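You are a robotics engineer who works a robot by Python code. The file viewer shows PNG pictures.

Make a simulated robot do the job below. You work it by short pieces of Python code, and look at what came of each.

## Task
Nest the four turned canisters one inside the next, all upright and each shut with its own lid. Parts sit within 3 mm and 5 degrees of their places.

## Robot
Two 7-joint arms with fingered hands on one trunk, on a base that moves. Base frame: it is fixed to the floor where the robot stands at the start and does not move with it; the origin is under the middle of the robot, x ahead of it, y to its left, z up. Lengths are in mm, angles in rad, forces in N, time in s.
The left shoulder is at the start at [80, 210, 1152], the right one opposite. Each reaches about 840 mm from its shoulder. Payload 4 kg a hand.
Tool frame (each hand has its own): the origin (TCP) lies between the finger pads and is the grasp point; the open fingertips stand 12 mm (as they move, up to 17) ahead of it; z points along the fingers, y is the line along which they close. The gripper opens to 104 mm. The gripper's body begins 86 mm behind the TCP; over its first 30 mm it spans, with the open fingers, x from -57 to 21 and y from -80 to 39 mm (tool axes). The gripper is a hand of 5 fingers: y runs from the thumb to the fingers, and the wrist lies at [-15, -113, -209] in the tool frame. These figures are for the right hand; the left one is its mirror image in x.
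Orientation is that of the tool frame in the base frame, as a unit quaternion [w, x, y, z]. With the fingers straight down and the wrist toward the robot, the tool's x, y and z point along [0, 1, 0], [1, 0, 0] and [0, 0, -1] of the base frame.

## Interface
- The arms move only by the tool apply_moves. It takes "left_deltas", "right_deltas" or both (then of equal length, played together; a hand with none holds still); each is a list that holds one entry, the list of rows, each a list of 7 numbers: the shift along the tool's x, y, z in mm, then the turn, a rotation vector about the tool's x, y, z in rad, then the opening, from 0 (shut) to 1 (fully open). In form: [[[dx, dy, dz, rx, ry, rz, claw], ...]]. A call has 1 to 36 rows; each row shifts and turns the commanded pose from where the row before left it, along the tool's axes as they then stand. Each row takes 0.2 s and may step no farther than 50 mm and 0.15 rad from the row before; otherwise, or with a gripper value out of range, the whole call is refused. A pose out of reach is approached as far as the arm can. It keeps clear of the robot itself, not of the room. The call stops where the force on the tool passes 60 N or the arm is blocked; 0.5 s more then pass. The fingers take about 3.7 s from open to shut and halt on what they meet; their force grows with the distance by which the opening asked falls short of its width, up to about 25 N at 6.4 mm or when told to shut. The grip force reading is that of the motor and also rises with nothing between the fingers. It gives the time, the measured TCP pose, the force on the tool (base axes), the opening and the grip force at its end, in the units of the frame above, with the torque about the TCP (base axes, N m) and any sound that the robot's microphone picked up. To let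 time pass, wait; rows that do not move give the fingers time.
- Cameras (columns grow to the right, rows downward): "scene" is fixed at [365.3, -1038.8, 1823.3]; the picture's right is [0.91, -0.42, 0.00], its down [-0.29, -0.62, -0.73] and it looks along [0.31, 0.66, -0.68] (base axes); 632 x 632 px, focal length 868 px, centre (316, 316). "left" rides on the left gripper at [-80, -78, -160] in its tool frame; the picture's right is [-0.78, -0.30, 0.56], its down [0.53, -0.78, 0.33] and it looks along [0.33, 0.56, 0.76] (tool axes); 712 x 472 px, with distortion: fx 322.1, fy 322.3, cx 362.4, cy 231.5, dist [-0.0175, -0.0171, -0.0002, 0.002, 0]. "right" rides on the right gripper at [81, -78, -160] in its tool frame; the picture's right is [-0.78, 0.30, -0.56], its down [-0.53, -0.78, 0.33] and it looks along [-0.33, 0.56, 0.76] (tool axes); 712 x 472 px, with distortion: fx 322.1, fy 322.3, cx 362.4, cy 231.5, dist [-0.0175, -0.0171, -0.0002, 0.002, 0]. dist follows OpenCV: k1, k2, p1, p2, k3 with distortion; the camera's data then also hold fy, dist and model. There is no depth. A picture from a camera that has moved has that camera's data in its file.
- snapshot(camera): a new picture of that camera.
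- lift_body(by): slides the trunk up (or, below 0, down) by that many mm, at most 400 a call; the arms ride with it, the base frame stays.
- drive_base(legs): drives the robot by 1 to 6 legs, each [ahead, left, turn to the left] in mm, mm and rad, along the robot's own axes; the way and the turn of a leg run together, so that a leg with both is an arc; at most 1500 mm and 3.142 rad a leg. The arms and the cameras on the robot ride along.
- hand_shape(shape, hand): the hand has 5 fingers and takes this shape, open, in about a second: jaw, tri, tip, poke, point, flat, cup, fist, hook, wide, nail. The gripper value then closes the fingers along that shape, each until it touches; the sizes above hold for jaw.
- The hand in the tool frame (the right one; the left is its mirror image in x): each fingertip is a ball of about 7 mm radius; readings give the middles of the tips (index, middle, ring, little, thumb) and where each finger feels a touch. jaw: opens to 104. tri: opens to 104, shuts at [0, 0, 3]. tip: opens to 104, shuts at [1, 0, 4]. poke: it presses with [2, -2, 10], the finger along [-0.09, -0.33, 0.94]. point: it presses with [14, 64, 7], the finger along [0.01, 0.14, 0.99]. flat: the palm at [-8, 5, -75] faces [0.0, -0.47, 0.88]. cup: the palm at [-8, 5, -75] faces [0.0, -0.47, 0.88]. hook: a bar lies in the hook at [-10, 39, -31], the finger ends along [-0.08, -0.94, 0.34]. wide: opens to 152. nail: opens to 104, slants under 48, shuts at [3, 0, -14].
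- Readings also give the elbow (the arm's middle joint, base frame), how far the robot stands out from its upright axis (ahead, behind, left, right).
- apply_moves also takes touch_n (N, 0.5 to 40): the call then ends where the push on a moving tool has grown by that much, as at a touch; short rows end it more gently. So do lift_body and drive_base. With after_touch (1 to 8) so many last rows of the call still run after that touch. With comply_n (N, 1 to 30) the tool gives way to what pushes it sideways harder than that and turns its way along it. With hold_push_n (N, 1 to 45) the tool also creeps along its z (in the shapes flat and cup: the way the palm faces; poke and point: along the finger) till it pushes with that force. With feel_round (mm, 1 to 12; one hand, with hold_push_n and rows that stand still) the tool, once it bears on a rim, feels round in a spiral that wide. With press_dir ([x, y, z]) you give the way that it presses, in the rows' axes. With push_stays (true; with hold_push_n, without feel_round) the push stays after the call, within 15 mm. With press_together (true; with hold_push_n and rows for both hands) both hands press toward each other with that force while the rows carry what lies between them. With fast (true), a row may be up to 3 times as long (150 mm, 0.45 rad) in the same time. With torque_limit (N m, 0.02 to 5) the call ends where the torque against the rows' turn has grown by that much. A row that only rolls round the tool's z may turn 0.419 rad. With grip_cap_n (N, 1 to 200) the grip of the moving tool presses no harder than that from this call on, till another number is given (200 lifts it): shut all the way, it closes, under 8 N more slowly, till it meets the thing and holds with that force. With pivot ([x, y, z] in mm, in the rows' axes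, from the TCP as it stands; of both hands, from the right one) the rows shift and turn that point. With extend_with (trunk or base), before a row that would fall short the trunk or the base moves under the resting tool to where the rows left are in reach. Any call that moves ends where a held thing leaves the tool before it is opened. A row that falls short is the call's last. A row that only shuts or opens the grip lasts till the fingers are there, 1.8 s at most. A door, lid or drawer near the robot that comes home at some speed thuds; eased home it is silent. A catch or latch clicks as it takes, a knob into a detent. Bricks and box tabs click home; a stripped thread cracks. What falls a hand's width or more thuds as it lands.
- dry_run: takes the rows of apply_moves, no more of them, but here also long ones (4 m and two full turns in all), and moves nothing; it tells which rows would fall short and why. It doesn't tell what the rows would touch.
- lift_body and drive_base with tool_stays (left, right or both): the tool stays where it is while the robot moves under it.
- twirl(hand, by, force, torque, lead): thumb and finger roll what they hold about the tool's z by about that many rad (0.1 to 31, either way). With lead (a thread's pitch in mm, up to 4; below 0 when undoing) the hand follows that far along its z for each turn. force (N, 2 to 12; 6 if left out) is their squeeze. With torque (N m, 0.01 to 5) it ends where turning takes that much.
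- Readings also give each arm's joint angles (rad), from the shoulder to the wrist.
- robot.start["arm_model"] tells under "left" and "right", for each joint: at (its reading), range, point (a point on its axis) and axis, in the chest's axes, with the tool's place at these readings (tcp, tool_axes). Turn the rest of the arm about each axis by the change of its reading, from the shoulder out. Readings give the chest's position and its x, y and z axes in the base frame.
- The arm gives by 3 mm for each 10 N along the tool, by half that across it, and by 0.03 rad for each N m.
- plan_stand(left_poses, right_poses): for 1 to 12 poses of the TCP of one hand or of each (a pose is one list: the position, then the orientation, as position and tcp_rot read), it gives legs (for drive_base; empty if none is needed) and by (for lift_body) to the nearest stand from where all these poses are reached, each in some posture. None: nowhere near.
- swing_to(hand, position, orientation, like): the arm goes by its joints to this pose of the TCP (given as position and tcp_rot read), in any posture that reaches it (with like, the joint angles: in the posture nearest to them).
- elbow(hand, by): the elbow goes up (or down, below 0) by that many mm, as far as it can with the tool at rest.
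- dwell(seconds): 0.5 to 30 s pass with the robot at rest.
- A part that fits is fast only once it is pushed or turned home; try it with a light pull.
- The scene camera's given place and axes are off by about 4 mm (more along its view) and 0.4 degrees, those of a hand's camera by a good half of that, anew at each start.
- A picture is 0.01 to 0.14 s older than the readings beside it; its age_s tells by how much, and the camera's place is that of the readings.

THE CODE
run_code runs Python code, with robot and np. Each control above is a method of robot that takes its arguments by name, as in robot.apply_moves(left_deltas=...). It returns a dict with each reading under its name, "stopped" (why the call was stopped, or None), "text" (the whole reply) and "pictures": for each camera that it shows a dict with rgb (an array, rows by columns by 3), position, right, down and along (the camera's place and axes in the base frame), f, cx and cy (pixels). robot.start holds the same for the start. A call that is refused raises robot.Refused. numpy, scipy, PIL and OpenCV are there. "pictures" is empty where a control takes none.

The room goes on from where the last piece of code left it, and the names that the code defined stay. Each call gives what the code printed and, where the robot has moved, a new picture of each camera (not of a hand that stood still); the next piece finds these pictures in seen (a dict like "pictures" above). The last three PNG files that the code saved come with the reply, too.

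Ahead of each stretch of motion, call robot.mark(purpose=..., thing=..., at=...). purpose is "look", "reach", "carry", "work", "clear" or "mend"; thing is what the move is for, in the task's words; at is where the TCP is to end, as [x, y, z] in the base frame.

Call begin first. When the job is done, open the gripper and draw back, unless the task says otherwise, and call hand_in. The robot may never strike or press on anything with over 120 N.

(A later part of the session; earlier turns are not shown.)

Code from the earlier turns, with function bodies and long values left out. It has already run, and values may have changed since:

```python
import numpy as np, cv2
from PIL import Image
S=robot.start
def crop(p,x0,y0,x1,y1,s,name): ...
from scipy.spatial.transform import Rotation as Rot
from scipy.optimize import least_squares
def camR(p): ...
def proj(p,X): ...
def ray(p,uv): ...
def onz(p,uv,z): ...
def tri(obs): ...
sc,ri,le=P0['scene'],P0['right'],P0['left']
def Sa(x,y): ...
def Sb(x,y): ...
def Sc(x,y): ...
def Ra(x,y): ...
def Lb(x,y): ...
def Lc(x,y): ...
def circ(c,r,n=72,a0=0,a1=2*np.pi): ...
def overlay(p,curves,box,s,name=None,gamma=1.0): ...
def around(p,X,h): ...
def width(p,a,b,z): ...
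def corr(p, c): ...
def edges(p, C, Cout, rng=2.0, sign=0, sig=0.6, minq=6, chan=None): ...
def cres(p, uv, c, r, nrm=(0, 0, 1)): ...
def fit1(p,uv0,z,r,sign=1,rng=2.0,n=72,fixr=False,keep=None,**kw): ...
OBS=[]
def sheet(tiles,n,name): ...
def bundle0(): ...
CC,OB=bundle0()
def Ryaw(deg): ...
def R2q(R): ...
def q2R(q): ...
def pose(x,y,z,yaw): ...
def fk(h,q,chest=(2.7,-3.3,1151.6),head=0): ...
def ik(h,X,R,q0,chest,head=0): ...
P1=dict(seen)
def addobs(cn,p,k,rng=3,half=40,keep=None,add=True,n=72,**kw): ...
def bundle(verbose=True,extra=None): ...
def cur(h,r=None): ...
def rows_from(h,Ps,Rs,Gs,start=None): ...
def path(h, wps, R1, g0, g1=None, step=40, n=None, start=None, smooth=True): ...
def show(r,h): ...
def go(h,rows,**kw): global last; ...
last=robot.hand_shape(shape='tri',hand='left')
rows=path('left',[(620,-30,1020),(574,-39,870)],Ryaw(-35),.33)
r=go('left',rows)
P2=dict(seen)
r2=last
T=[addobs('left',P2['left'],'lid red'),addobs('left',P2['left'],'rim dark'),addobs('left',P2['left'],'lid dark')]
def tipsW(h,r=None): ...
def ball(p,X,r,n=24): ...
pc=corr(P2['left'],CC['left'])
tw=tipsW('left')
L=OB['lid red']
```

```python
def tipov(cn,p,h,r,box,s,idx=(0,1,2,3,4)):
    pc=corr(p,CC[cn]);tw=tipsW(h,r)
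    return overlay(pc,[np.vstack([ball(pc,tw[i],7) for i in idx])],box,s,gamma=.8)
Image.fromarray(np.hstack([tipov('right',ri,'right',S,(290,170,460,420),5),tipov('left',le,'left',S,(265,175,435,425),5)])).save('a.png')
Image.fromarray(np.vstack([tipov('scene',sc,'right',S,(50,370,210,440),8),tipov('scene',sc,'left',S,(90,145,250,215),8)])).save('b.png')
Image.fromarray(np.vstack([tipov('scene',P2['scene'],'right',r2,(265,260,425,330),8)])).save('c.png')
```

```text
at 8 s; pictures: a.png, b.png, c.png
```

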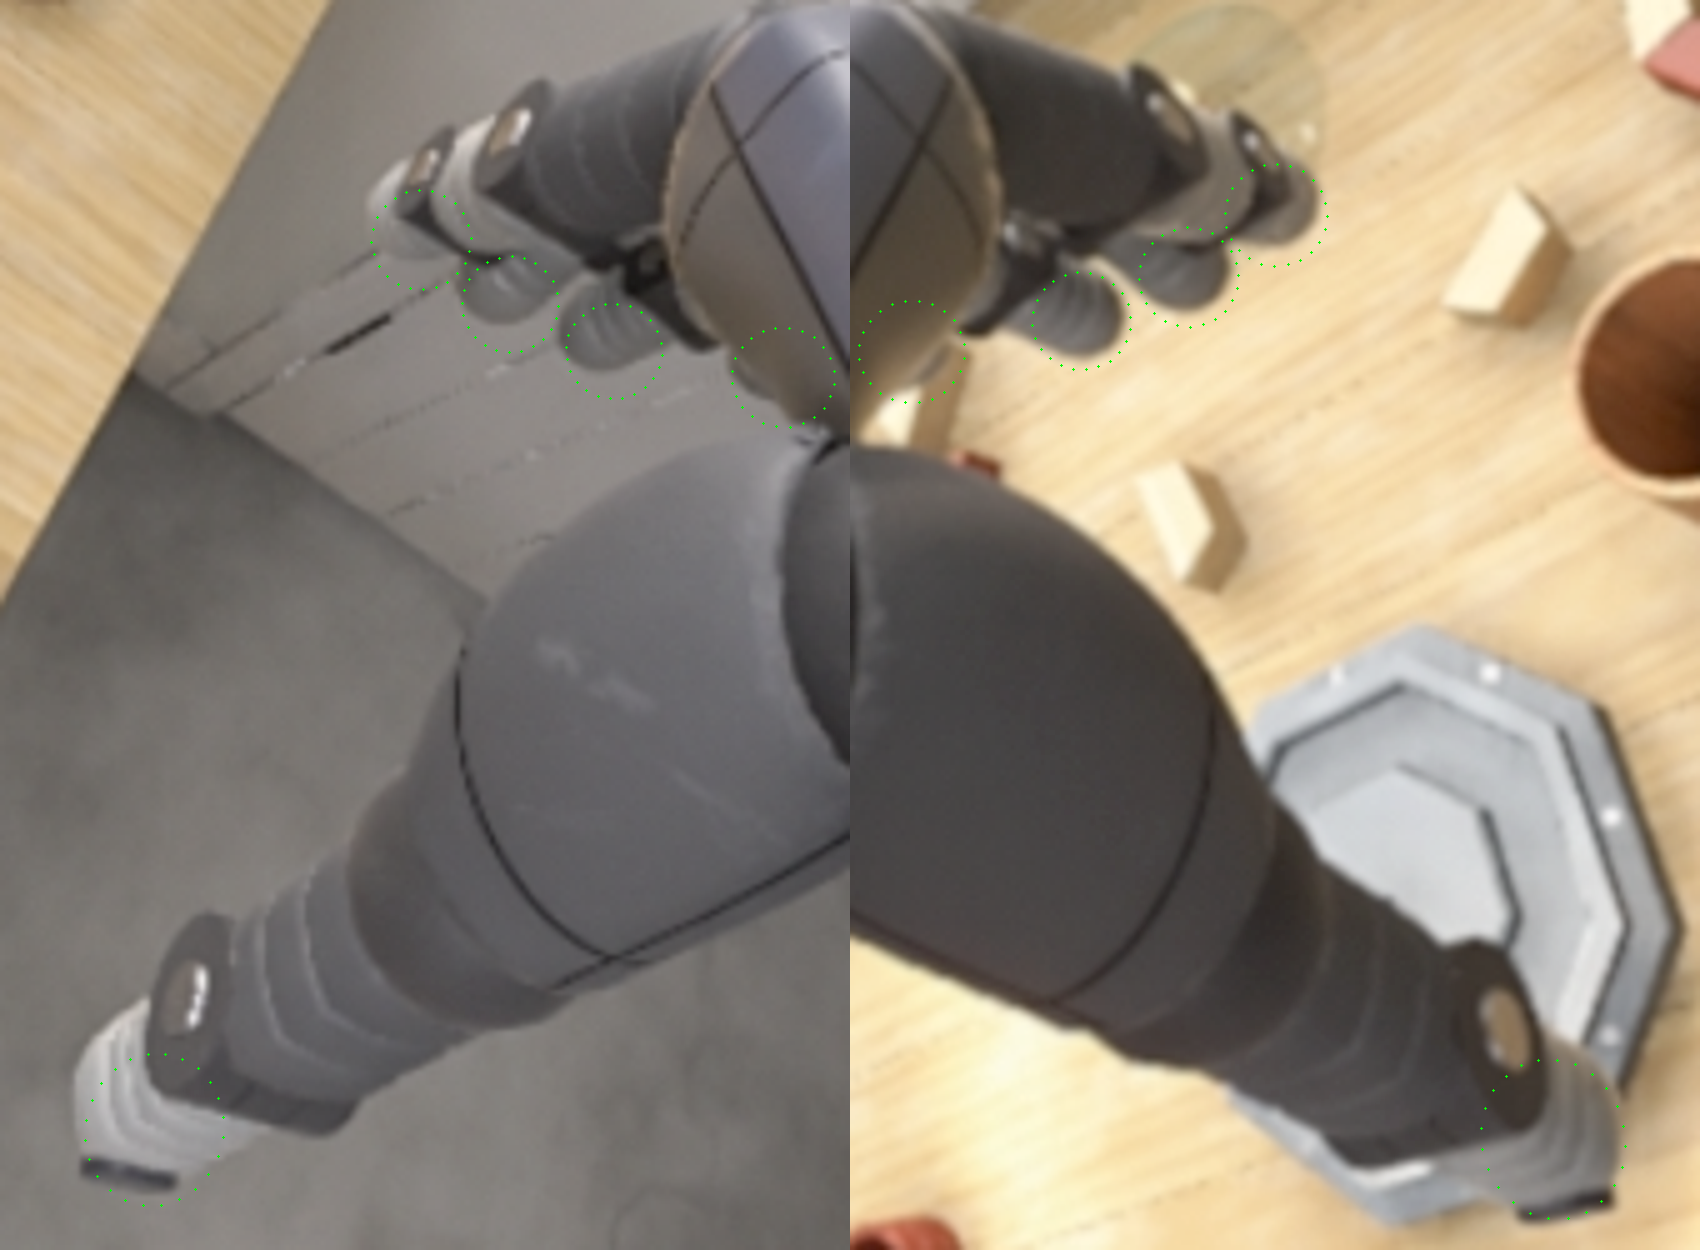

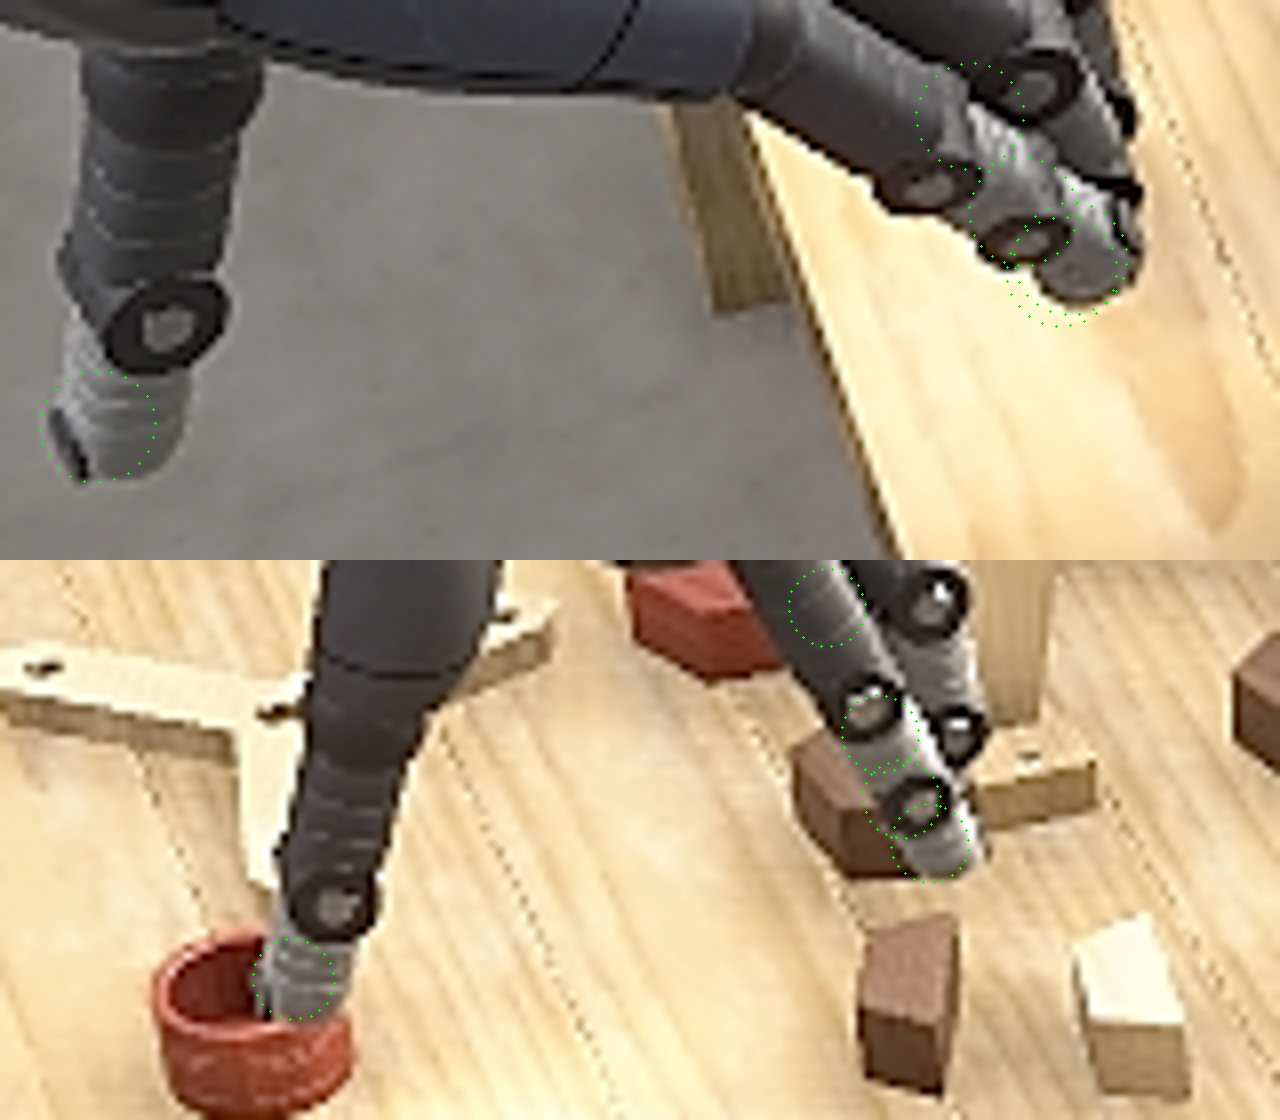

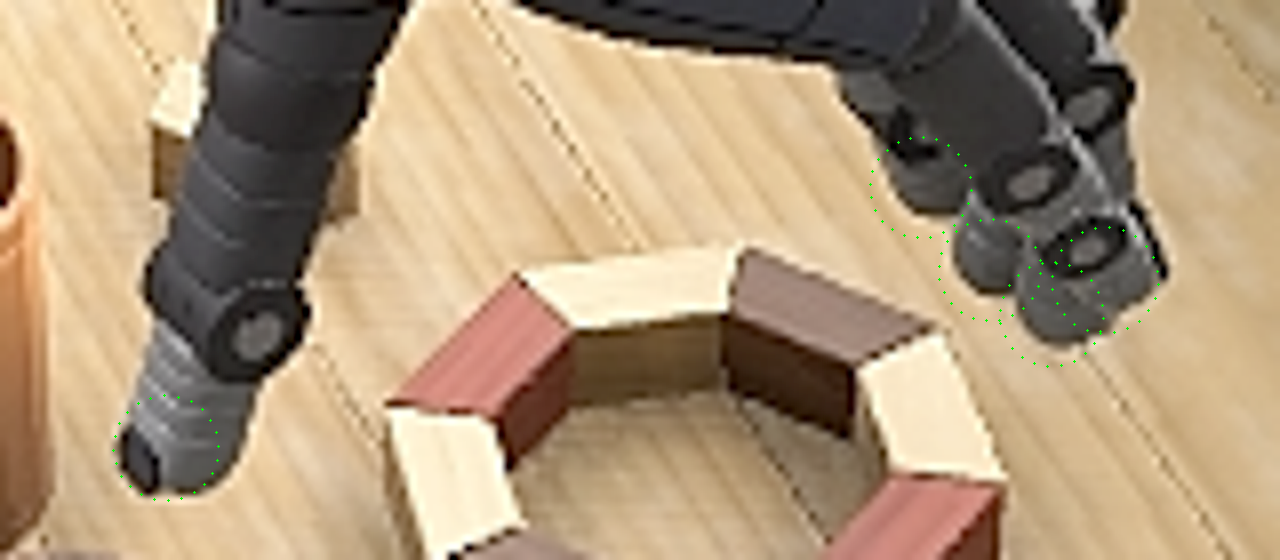

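```python
def toolcam(h,p,r):
    pc=corr(p,CC[h]);P,R=cur(h,r);q=dict(pc);q['position']=R.T@(pc['position']-P)
    for k in ('right','down','along'): q[k]=R.T@pc[k]
    return q
def onx(q,uv,x):
    d=ray(q,uv)[0];return q['position']+d*(x-q['position'][0])/d[0]
q=toolcam('left',P2['left'],r2);print(q['position'])
for n_,uv,xs in [('thumb IP',(382.5,341),(-8,-11,-14)),('idx DIP',(362,230),(-15,-17)),('idx PIP',(336.5,204),(-16,-18))]:
    print(n_,[onx(q,uv,x) for x in xs])
q=toolcam('left',le,S);print(q['position'])
scc=corr(sc,CC['scene']);lec=corr(le,CC['left']);P,R=cur('left',S)
for n_,a,b in [('thumb IP',(340,905),(1507,1028)),('idx DIP',(918,806),(1255,148)),('idx PIP',(868,708),(1172,118))]:
    X,e=tri([(scc,np.array([90+a[0]/8-.5,145+(a[1]-560)/8-.5])),(lec,np.array([265+(b[0]-850)/5-.5,175+b[1]/5-.5]))]);print(n_,R.T@(X-P),e)
```

```text
[ -78.39  -73.44 -156.31]
thumb IP [array([ -8.  , -32.38, -19.56]), array([-11.  , -34.13, -25.38]), array([-14.  , -35.88, -31.21])]
idx DIP [array([-15.  ,  33.22, -11.76]), array([-17.  ,  29.86, -16.32])]
idx PIP [array([-16.  ,  41.35, -34.1 ]), array([-18.  ,  37.67, -38.02])]
[ -80.85  -74.84 -157.19]
thumb IP [ -8.87 -50.57 -17.19] [array([-0.3,  0.1]), array([-0.3, -1.1])]
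idx DIP [-13.73  54.83 -12.45] [array([ 0.4, -0.8]), array([1.6, 1.1])]
idx PIP [-15.36  46.56 -35.24] [array([ 0.1, -0.2]), array([0.5, 0.3])]
at 8 s; pictures: none, as the robot has not moved
```

```python
s=robot.snapshot(camera='left');print(s.keys());print(s['text'])
for p in (s['pictures']['left'],P2['left'],r2['pictures'].get('left')):
    if p: print(p['position'],p['right']*100,p['along']*100)
for h,p,r in (('left',le,S),('right',ri,S),('left',P2['left'],r2)):
    P,R=cur(h,r);print(h,R.T@(p['position']-P),R.T@p['right']*100,R.T@p['down']*100,R.T@p['along']*100)
print(P1['left']['position'],P1['right']['position'])
print(r2['left_tcp_rot'])
```

```text
dict_keys(['stopped', 'text', 'taken', 'pictures'])
taken
[ 464.1  -59.2 1028.8] [-68.87 -46.94 -55.26] [ 64.49  -4.84 -76.28]
[ 464.1  -59.2 1028.8] [-68.87 -46.94 -55.26] [ 64.49  -4.84 -76.28]
left [ -82.45  -77.75 -159.71] [-77.77 -29.38  55.57] [ 53.29 -77.73  33.47] [33.36 55.66 76.1 ]
right [  81.62  -77.87 -158.66] [-77.59  29.47 -55.79] [-53.54 -77.55  33.48] [-33.39  55.83  75.94]
left [ -79.99  -76.36 -158.84] [-77.69 -29.52  55.61] [ 53.41 -77.68  33.38] [33.34 55.62 76.13]
[ 783.6  -83.1 1319.9] [ 605.9 -324.6 1352.3]
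[0.001, 0.887, 0.462, -0.002]
at 8 s; pictures: none, as the robot has not moved
```

```python
L=OB['lid red']
pc=P2['left'];Pm,Rm=cur('left');Pp=pc['position']-Rm@np.array([-81.3,-77.5,-159.0]);print(Pm,Pp)
st=((Pm+Pp)/2,Rm)
robot.mark(purpose="reach",thing="lid of the smallest (red) canister",at=[575,-38,822])
r=go('left',path('left',[(L[0],L[1],830)],Ryaw(-35),.22,n=5,start=st))
r3=r;p3=r['pictures'].get('left');print(r['pictures'].keys())
r=go('left',[[0,0,1.2,0,0,0,.22]]*12,touch_n=2);print(r['text'])
```

```text
[572.1 -38.  869.6] [573.79 -37.58 869.43]
stopped: None t 9.9
  position [574.5, -38.8, 830.2]
  wrist_force [-0.1, -0.2, 0.5]
  torque [-0.01, 0.0, 0.03]
  gripper_width 21.9
  finger_force 0.1
  fingertips [[-7.9, 18.7, 3.7], [8.7, 18.8, 4.3], [24.7, -6.5, -56.0], [35.8, -7.3, -62.1], [0.2, -20.7, 3.4]]
  joint angles [-1.161, -0.047, 0.328, 2.021, -0.126, -1.349, 0.211]
  elbow [308.0, 237.7, 902.9]
  tool z [  -0.19    0.8  -100.  ] % yaw -35.1
  * left joints allow a turn about the tool's z of [1.571, -3.491]
dict_keys([])
stopped: stopped in row 11 (left hand): the force on the tool changed by as much as was asked; the commanded pose now lies on the row's line, as far along as the tool got t 12.5
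  position [575.5, -38.1, 821.2]
  wrist_force [-0.3, 1.0, 1.1]
  torque [-0.03, 0.0, 0.02]
  gripper_width 24.7
  finger_force 0.2
  fingertips [[-8.8, 17.3, 4.2], [8.1, 19.3, 3.7], [24.8, -7.4, -54.9], [35.8, -7.3, -62.1], [0.6, -18.7, 3.5]]
  joint angles [-1.159, -0.065, 0.321, 2.0, -0.126, -1.311, 0.223]
  elbow [310.4, 242.9, 905.3]
  tool z [  -0.18    0.35 -100.  ] % yaw -35.0
  * left_touch [[-7.6, 19.3, 11.5], None, None, None, [-2.8, -22.6, 12.8]]
  * left joints allow a turn about the tool's z of [1.571, -3.491]
  * stopped in row 11 (left hand) the force on the tool changed by as much as was asked; the commanded pose now lies on the row's line, as far along as the tool got
time: 12.5
left_position: [575.5, -38.1, 821.2]
left_tcp_rot: [-0.002, 0.887, 0.462, 0.0]
left_wrist_force: [-0.3, 1.0, 1.1]
left_torque: [-0.03, 0.0, 0.02]
left_gripper_width: 24.7
left_finger_force: 0.2
left_shape: tri
left_fingertips: [[-8.8, 17.3, 4.2], [8.1, 19.3, 3.7], [24.8, -7.4, -54.9], [35.8, -7.3, -62.1], [0.6, -18.7, 3.5]]
left_touch: [[-7.6, 19.3, 11.5], -, -, -, [-2.8, -22.6, 12.8]]
left_joint angles: [-1.159, -0.065, 0.321, 2.0, -0.126, -1.311, 0.223]
left_elbow: [310.4, 242.9, 905.3]
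right_position: [681.7, -405.1, 1193.3]
right_tcp_rot: [-0.002, 0.706, 0.708, -0.001]
right_wrist_force: [0.0, 0.0, -0.2]
right_torque: [0.0, 0.03, -0.02]
right_gripper_width: 103.9
right_finger_force: 0.0
right_shape: jaw
right_fingertips: [[5.7, 57.6, 3.1], [-12.1, 58.9, 4.7], [-28.4, 59.2, -0.1], [-43.9, 57.2, -19.3], [0.1, -59.4, 1.9]]
right_joint angles: [1.157, 1.419, -0.501, 1.662, 1.208, -2.012, 0.171]
right_elbow: [438.6, -486.3, 1140.4]
left joints allow a turn about the tool's z of: [1.571, -3.491]
trunk travel left (down, up): [-577.0, 263.0]
robot x, y, heading: [251.9, -0.0, 0.002]
stands out: [508.0, 270.0, 313.0, 550.0]
chest position: [250.6, -2.2, 1201.3]
chest axes: [[1.0, 0.0015, -0.0016], [-0.0015, 1.0, 0.0012], [0.0016, -0.0012, 1.0]]
stopped in row 11 (left hand): the force on the tool changed by as much as was asked; the commanded pose now lies on the row's line, as far along as the tool got
at 12 s; pictures: scene, left
```

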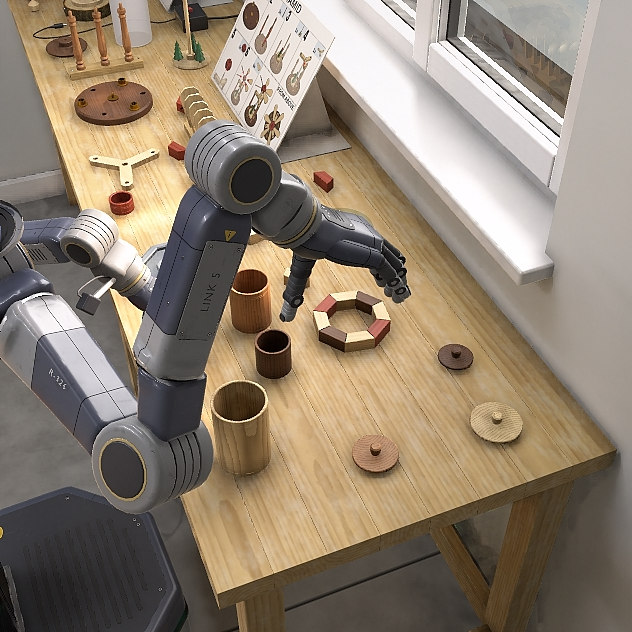

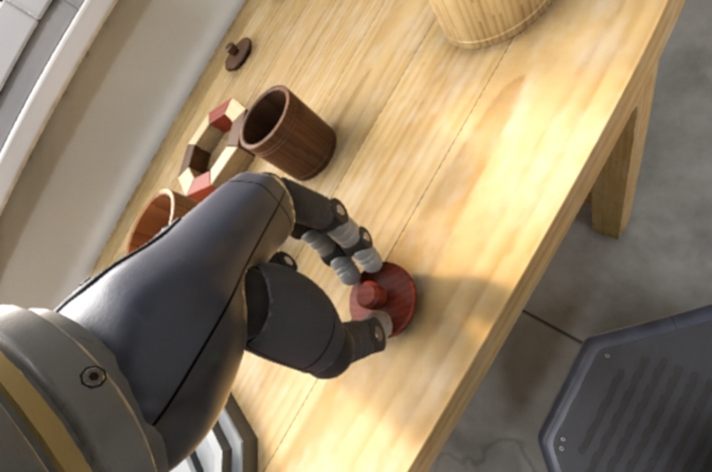

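```python
P3=dict(seen);r3=last
MS={'left':[],'right':[]}
def mount_add(h,p,r):
    P,R=cur(h,r);m=(R.T@(p['position']-P),camR(p)@R);MS[h].append(m);print('mount',m[0])
for h,p,r in (('left',le,S),('right',ri,S),('left',P2['left'],r2),('left',P3['left'],r3)): mount_add(h,p,r)
def tcam(h,p):
    q=dict(p);q['position']=np.mean([m[0] for m in MS[h]],0);q['right'],q['down'],q['along']=np.mean([m[1] for m in MS[h]],0)
    return corr(q,CC[h])
def picpose(h,p):
    M=np.mean([m[1] for m in MS[h]],0);U,_,V=np.linalg.svd(camR(p).T@M);R=U@V
    return p['position']-R@np.mean([m[0] for m in MS[h]],0),R
print(picpose('left',P3['left']))
pc=corr(P3['left'],CC['left'])
T=[addobs('left',P3['left'],'lid red',add=False,chan=(0,1,0)),addobs('left',P3['left'],'rim dark')]
sheet(T,2,'a.png')
q=tcam('left',P3['left'])
c,rr,E,sd=fit1(q,(384,300),13,23.4,chan=(0,1,0));print(c,rr,len(E),sd)
overlay(q,[E,circ([c[0],c[1],-2],6,24)],(320,220,430,350),8,'b.png',gamma=.7)
```

```text
mount [ -82.45  -77.75 -159.71]
mount [  81.62  -77.87 -158.66]
mount [ -79.99  -76.36 -158.84]
mount [ -82.14  -77.75 -157.68]
(array([575.01, -38.19, 820.33]), array([[ 0.58,  0.82, -0.  ],
       [ 0.82, -0.58,  0.01],
       [ 0.  , -0.  , -1.  ]]))
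left lid red [572.9  -38.45 809.41] 23.51 32 0.26 d [-2.   -0.22  0.  ]
left rim dark [ 714.01 -115.96  858.88] 24.52 57 0.25 d [-2.91  0.08  0.  ]
[-2.34 -1.72 13.  ] 22.37876720658785 32 0.2770538286489477
at 12 s; pictures: a.png, b.png
```

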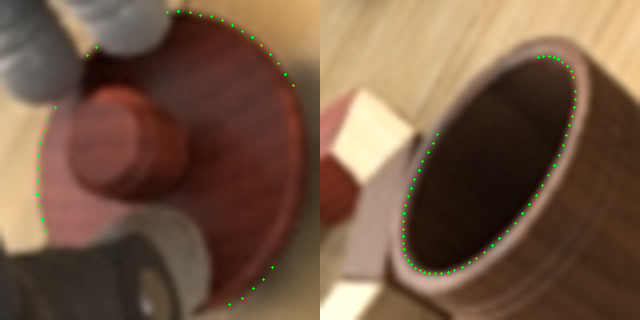

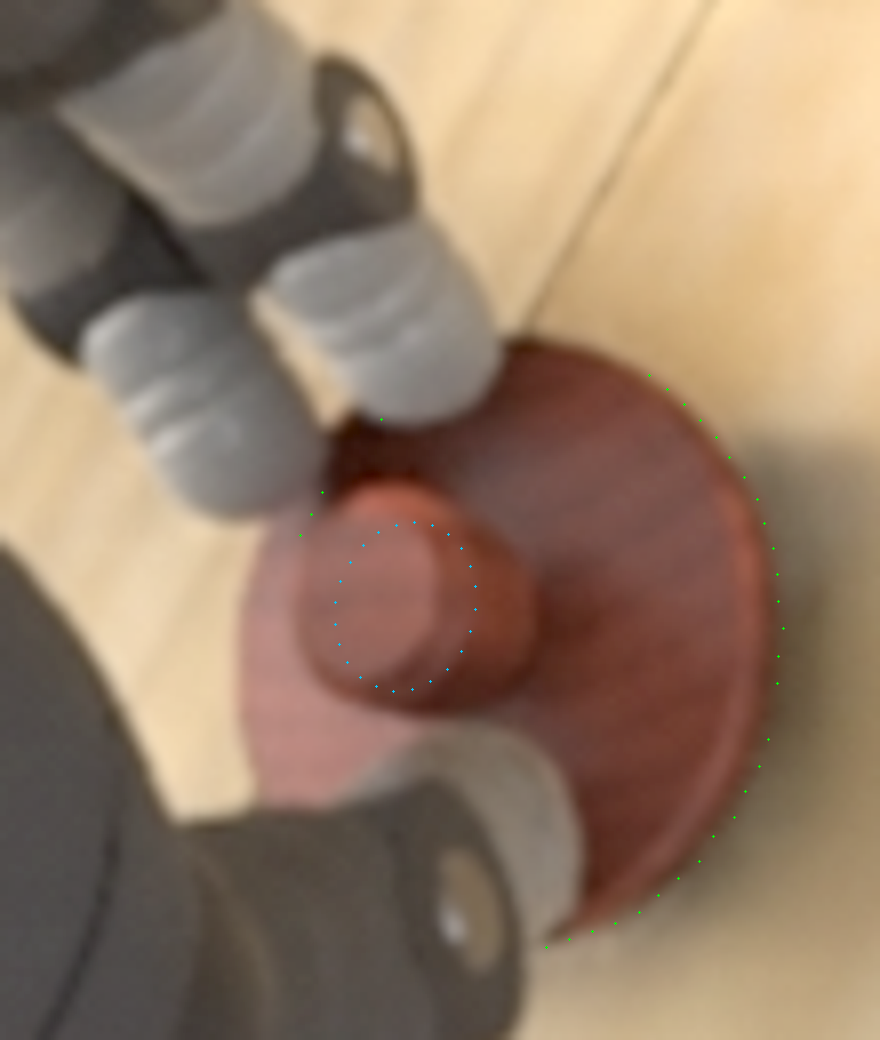

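```python
r=go('left',[[0,-.8,-1.5,0,0,0,.22],[0,0,0,0,0,0,0],[0,0,0,0,0,0,0]])
```

```text
stopped: None t 14.6
  position [573.9, -38.8, 821.5]
  wrist_force [0.4, 0.2, 1.6]
  torque [-0.05, -0.05, 0.0]
  gripper_width 5.7
  finger_force 17.6
  fingertips [[-9.2, 14.1, 6.0], [9.3, 2.0, 0.9], [23.9, -6.6, -61.7], [35.7, -7.9, -67.8], [1.1, -8.6, 2.8]]
  joint angles [-1.159, -0.065, 0.321, 2.007, -0.124, -1.316, 0.222]
  elbow [310.4, 242.9, 905.3]
  tool z [  -0.18    0.35 -100.  ] % yaw -35.0
  * left_mean force [0.09, 0.11, 1.28]
  * left_touch [[-7.8, 9.7, 4.4], [3.8, 2.9, -0.1], None, None, [0.1, -3.3, 1.5]]
  * right_mean force [0.07, 0.01, -0.11]
  * left joints allow a turn about the tool's z of [1.571, -3.491]
at 15 s; pictures: scene, left
```

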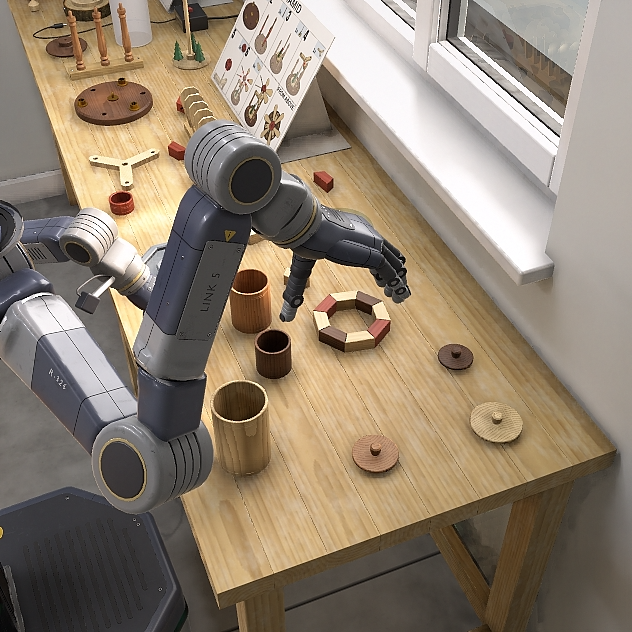

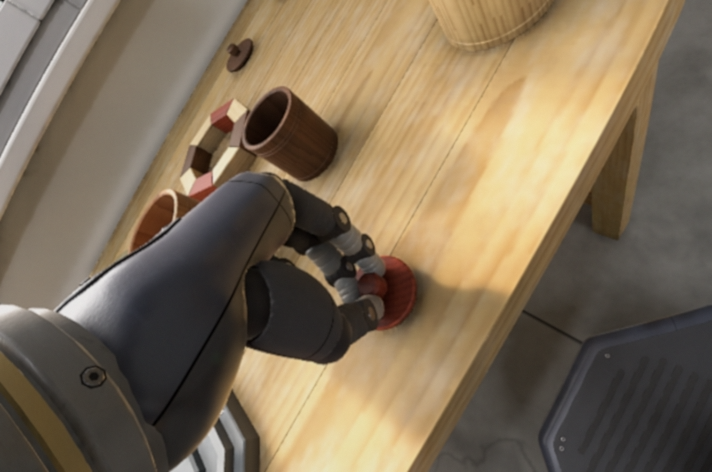

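```python
P4=dict(seen);r4=last;mount_add('left',P4['left'],r4)
q=tcam('left',P4['left'])
a=overlay(tcam('left',P3['left']),[],(310,220,430,350),7,gamma=.6)
b=overlay(q,[np.array([t for t in r4['left_touch'] if t])],(310,220,430,350),7,gamma=.6)
Image.fromarray(np.hstack([a,b])).save('a.png')
```

```text
mount [ -79.76  -76.98 -160.68]
at 15 s; pictures: a.png
```

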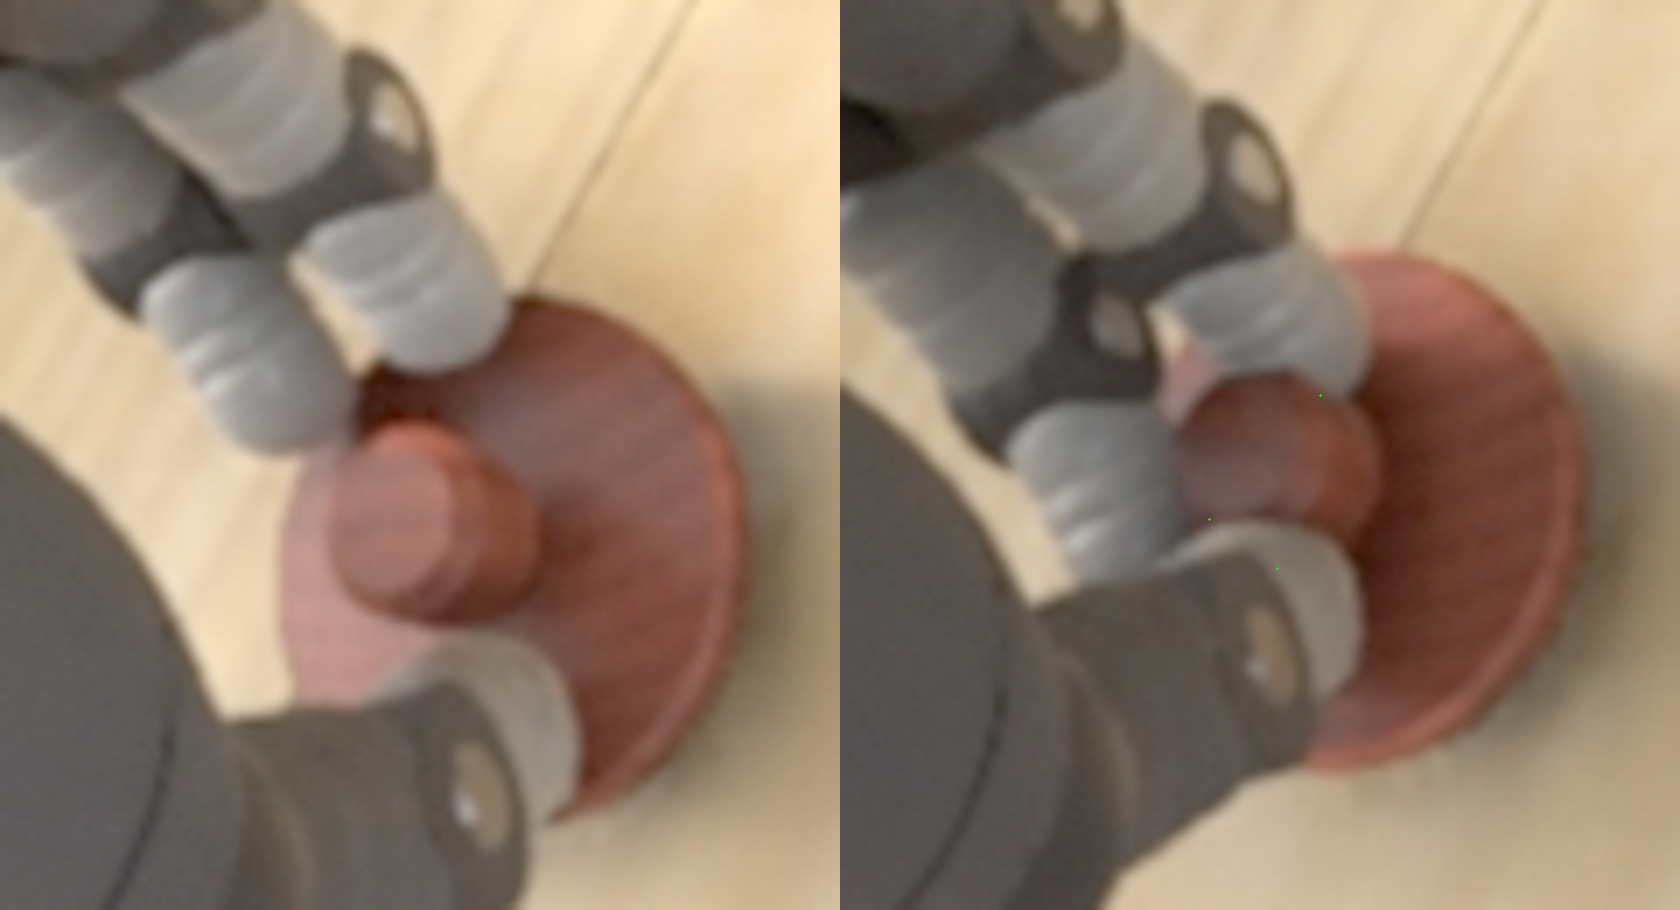

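```python
robot.mark(purpose="mend",thing="lid of the smallest (red) canister",at=[575,-41,822])
r=go('left',[[0,0,0,0,0,0,.18],[0,0,0,0,0,0,.18]])
s=robot.snapshot(camera='left')['pictures']['left'];mount_add('left',s,r)
def lidfit(q,c0,r,z,keep=None,chan=(0,1,0),th=1.2,n=120,rng=2.5,fixr=True,minq=6):
    # outline of a disc of half thickness th; q is a camera in the tool frame (z down) or base frame
    c=np.array([c0[0],c0[1],z],float)
    up=np.sign(q['position'][2]-z)
    def zz(X): return z+up*th*np.tanh(3*((X[:,:2]-c[:2])@(c[:2]-q['position'][:2]))/r/np.linalg.norm(c[:2]-q['position'][:2]))
    for it in range(3):
        C=circ(c,r,n);C[:,2]=zz(C);Co=circ(c,r+1,n);Co[:,2]=C[:,2]
        E,idx,Q=edges(q,C,Co,rng if it==0 else 1.5,0,chan=chan,minq=minq)
        if keep is not None: m=keep(E);E=E[m];idx=idx[m]
        d=ray(q,E);X=q['position']+d*((C[idx,2]-q['position'][2])/d[:,2])[:,None]
        f=least_squares(lambda v:np.linalg.norm(X[:,:2]-v[:2],axis=1)-(r if fixr else v[2]),[c[0],c[1],r],loss='cauchy',f_scale=.25)
        c[:2]=f.x[:2];r=r if fixr else f.x[2]
    ok=abs(f.fun)<.5
    return c,r,E[ok],f.fun[ok].std()
q3=tcam('left',P3['left']);c3,rr,E3,sd=lidfit(q3,(-.5,-1.5),23.2,12.5,fixr=False);print(c3,rr,len(E3),sd)
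q=tcam('left',s);c,rr,E,sd=lidfit(q,(-3,2),23.2,13.5,fixr=False);print(c,rr,len(E),sd)
Image.fromarray(np.hstack([overlay(q3,[E3,circ(c3-[0,0,16],6,24)],(310,220,430,350),7,gamma=.6),overlay(q,[E,circ(c-[0,0,16],6,24)],(310,220,430,350),7,gamma=.6)])).save('a.png')
```

```text
stopped: None t 16.2
  position [573.2, -37.3, 821.4]
  wrist_force [-0.9, -0.6, 0.2]
  torque [-0.02, -0.02, -0.03]
  gripper_width 17.9
  finger_force 0.1
  fingertips [[-7.2, 16.0, 3.4], [9.3, 16.0, 4.5], [25.4, -6.6, -56.2], [35.8, -8.7, -62.1], [0.3, -17.5, 2.7]]
  joint angles [-1.159, -0.065, 0.321, 2.005, -0.126, -1.316, 0.222]
  elbow [310.4, 242.9, 905.3]
  tool z [  -0.1     0.62 -100.  ] % yaw -35.1
  * left_mean force [-0.13, 0.18, 1.02]
  * right_mean force [-0.04, -0.09, 0.0]
  * left joints allow a turn about the tool's z of [1.571, -3.491]
mount [ -81.09  -75.8  -159.34]
[-0.49 -0.33 12.5 ] 23.311457152850128 74 0.19387933451559988
[-4.02  4.1  13.5 ] 23.20082504268007 69 0.17990950818720702
at 16 s; pictures: scene, left, a.png
```

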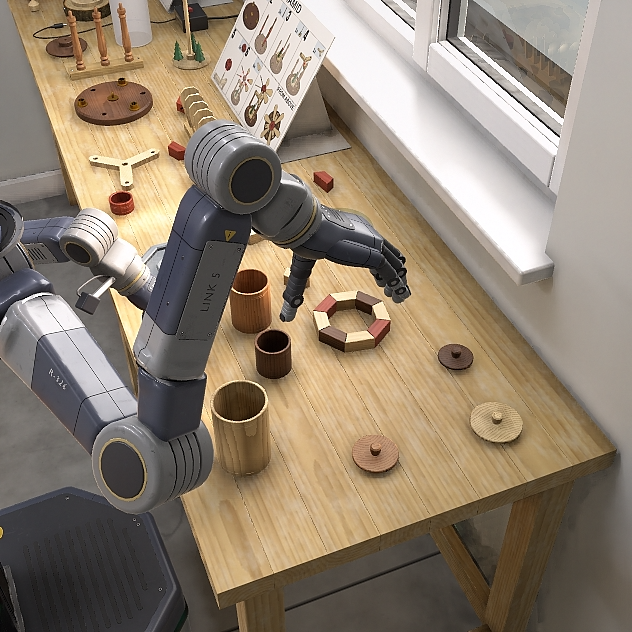

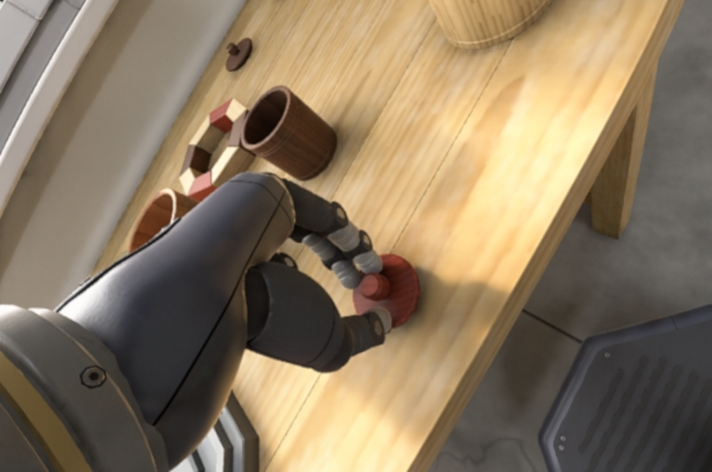

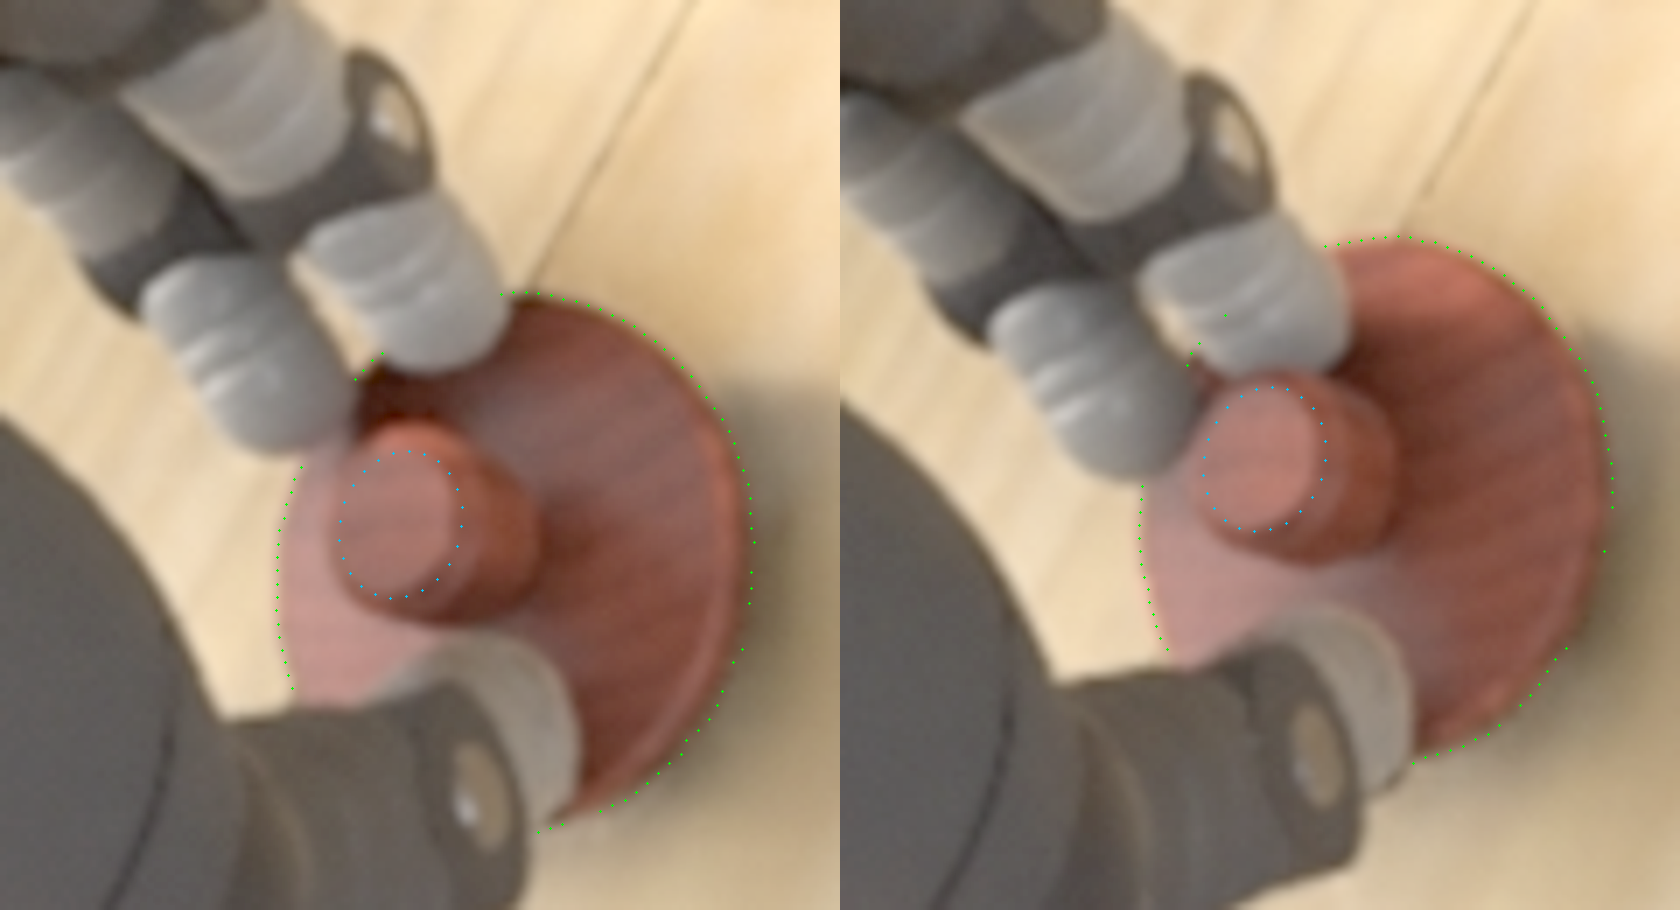

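```python
def snap(h):
    s=robot.snapshot(camera=h)['pictures'][h];mount_add(h,s,last);return s
s5=s;c5=c
r=go('left',[[-4.4,3.2,-1.0,0,0,0,.18],[0,0,0,0,0,0,.18],[0,0,0,0,0,0,.06],[0,0,0,0,0,0,.06],[0,0,0,0,0,0,.06]],grip_cap_n=10)
s=snap('left');print(picpose('left',s)[0])
q=tcam('left',s);c,rr,E,sd=lidfit(q,(0,1),23.25,14.5);print(c,rr,len(E),sd)
overlay(q,[E,circ(c-[0,0,16.5],5.7,24)],(310,220,430,350),7,'a.png',gamma=.6)
```

```text
stopped: None t 18.2
  position [573.9, -44.1, 823.7]
  wrist_force [0.6, 0.5, 0.4]
  torque [0.01, -0.02, 0.0]
  gripper_width 10.6
  finger_force 6.9
  fingertips [[-8.6, 12.7, 3.6], [7.2, 10.5, 3.5], [24.6, -8.1, -62.9], [36.2, -7.2, -67.3], [-0.5, -12.1, 1.8]]
  joint angles [-1.162, -0.049, 0.316, 1.998, -0.134, -1.325, 0.229]
  elbow [309.6, 237.9, 903.0]
  tool z [  -0.1     0.62 -100.  ] % yaw -35.1
  * left_mean force [0.04, -0.05, -0.14]
  * left_touch [[-3.7, 9.1, 3.9], [4.6, 6.3, 2.9], None, None, [-1.3, -5.9, 2.9]]
  * right_mean force [0.09, 0.09, -0.14]
  * left joints allow a turn about the tool's z of [4.014, -3.491]
mount [ -80.    -77.55 -158.82]
[574.04 -43.14 823.37]
[ 0.68  3.37 14.5 ] 23.25 55 0.1766357284130026
at 18 s; pictures: scene, left, a.png
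```

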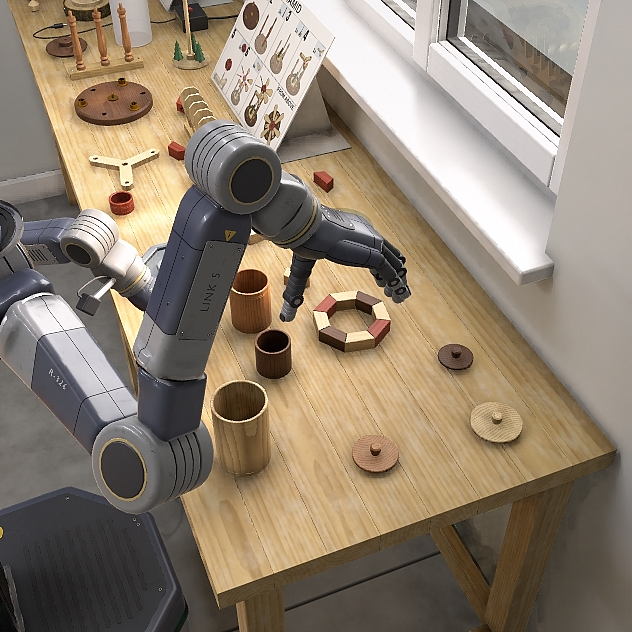

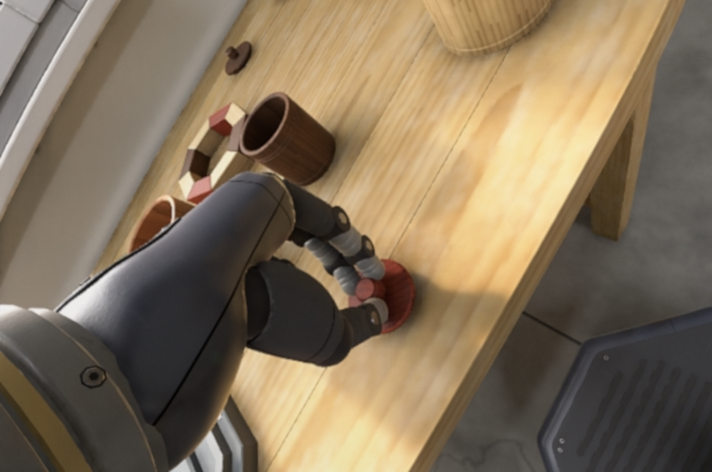

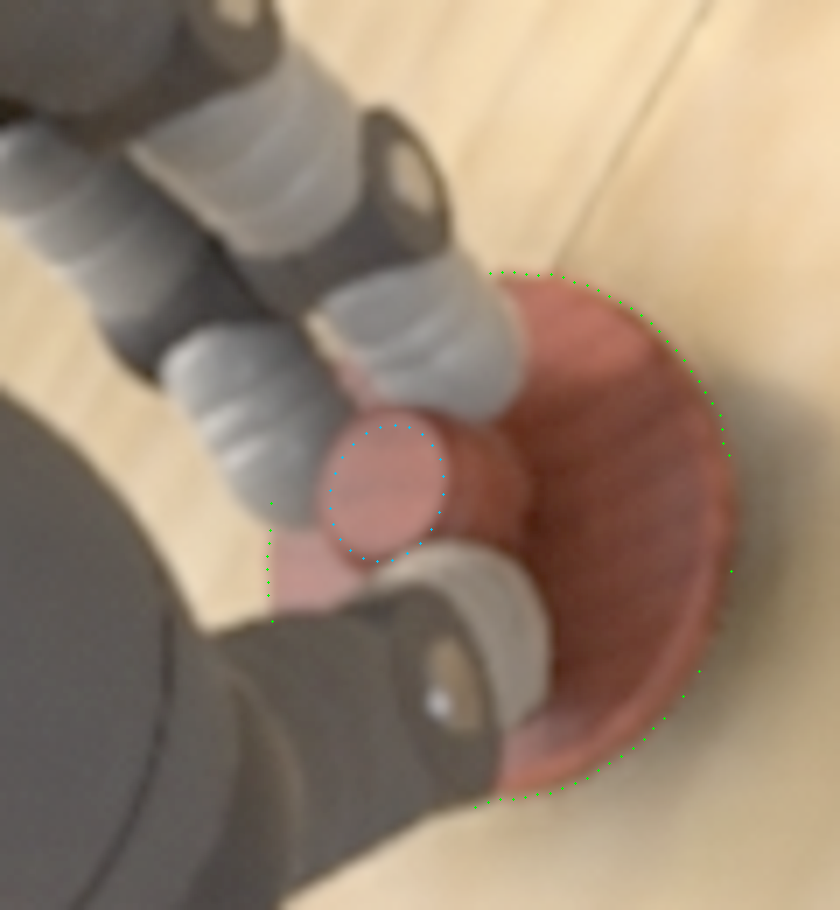

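```python
s6=s;c6=c
scc=corr(sc,CC['scene']);print('pin',onz(scc,(179,264),818), [onz(scc,(176.5,238.5),z) for z in (860,875)])
C=OB['rim red'];G=.06
robot.mark(purpose="carry",thing="lid of the smallest (red) canister",at=[615,414,845])
rows=path('left',[(574,-43,935),(590,100,920),(C[0]-3,C[1]-40,915),(C[0]-3,C[1]-1,900)],Ryaw(0),G,step=38)
d=robot.dry_run(left_deltas=[rows]);print(len(rows),d['text'])
if 'every row is in reach' in d['text']: r=go('left',rows)
```

```text
pin [[656.22 179.25 818.  ]] [array([[663.06, 199.37, 860.  ]]), array([[658.39, 180.05, 875.  ]])]
17 every row is in reach
left fingertips at the last pose, as now bent (base frame): [[624.0, 406.0, 894.0], [623.0, 422.0, 895.0], [605.0, 439.0, 961.0], [605.0, 450.0, 966.0], [600.0, 414.0, 896.0]]
stopped: None t 22.7
  position [613.1, 413.2, 898.7]
  wrist_force [0.1, -0.1, -0.9]
  torque [0.0, -0.02, 0.03]
  gripper_width 8.4
  finger_force 5.7
  fingertips [[-9.2, 12.0, 3.9], [8.4, 9.7, 4.1], [24.6, -4.0, -65.2], [36.7, -6.0, -70.1], [0.1, -12.0, 2.8]]
  joint angles [0.03, 0.422, 1.065, 1.995, 0.227, -1.895, -1.007]
  elbow [440.6, 196.6, 920.4]
  tool z [   0.56   -0.57 -100.  ] % yaw -0.2
  * left_touch [[-7.1, 8.6, 3.9], [3.9, 6.9, 4.5], None, None, [-0.6, -6.2, 2.4]]
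  * left joints allow a turn about the tool's z of [0.175, -4.363]
at 23 s; pictures: scene, left
```

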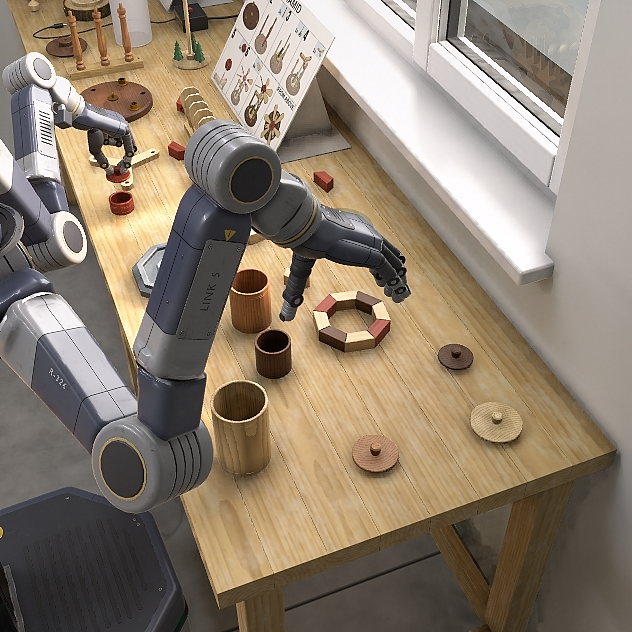

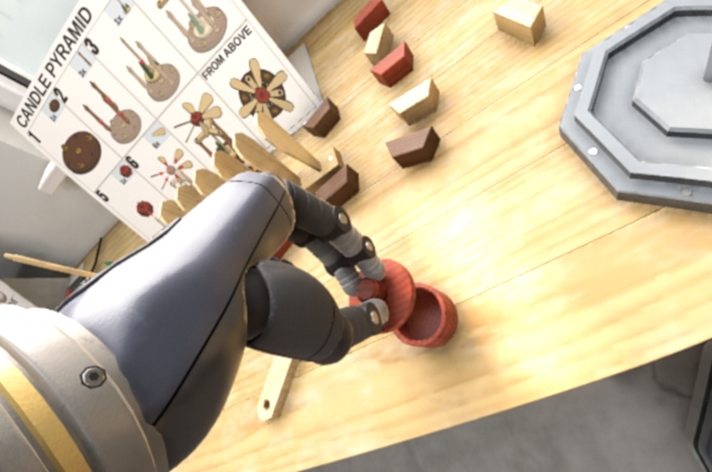

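```python
P7=dict(seen);r7=last;s=P7['left'];mount_add('left',s,last)
Pp,Rp=picpose('left',s);print(Pp,Rp[:,2]*100)
q=tcam('left',s);c,rr,E,sd=lidfit(q,c6[:2],23.25,14.5,minq=12);print('lid in tool',c,rr,len(E),sd)
def outside(q,c,r):
    def keep(E):
        X=onz(q,E,c[2]);return np.linalg.norm(X[:,:2]-c[:2],axis=1)>r
    return keep
pc=corr(s,CC['left'])
t=addobs('left',s,'rim red',keep=outside(q,c,25.5),n=120)
E2=OBS[-1][3]
a=overlay(q,[E,circ(c-[0,0,16.5],5.7,24),E2],(335,240,475,360),7,gamma=.9)
b=overlay(tcam('left',s6),[E,circ(c-[0,0,16.5],5.7,24)],(335,240,435,360),7,gamma=.6)
Image.fromarray(np.hstack([a,b])).save('a.png')
crop(P7['scene'],80,125,160,225,10,'b.png')
```

```text
mount [ -81.23  -77.76 -158.39]
[612.27 413.3  898.11] [   0.5    -0.39 -100.  ]
lid in tool [ 0.27  3.1  14.5 ] 23.25 41 0.14646853532682058
left rim red [613.25 417.02 828.15] 20.27 50 0.18 d [-1.69  2.54  0.  ]
at 23 s; pictures: a.png, b.png
```

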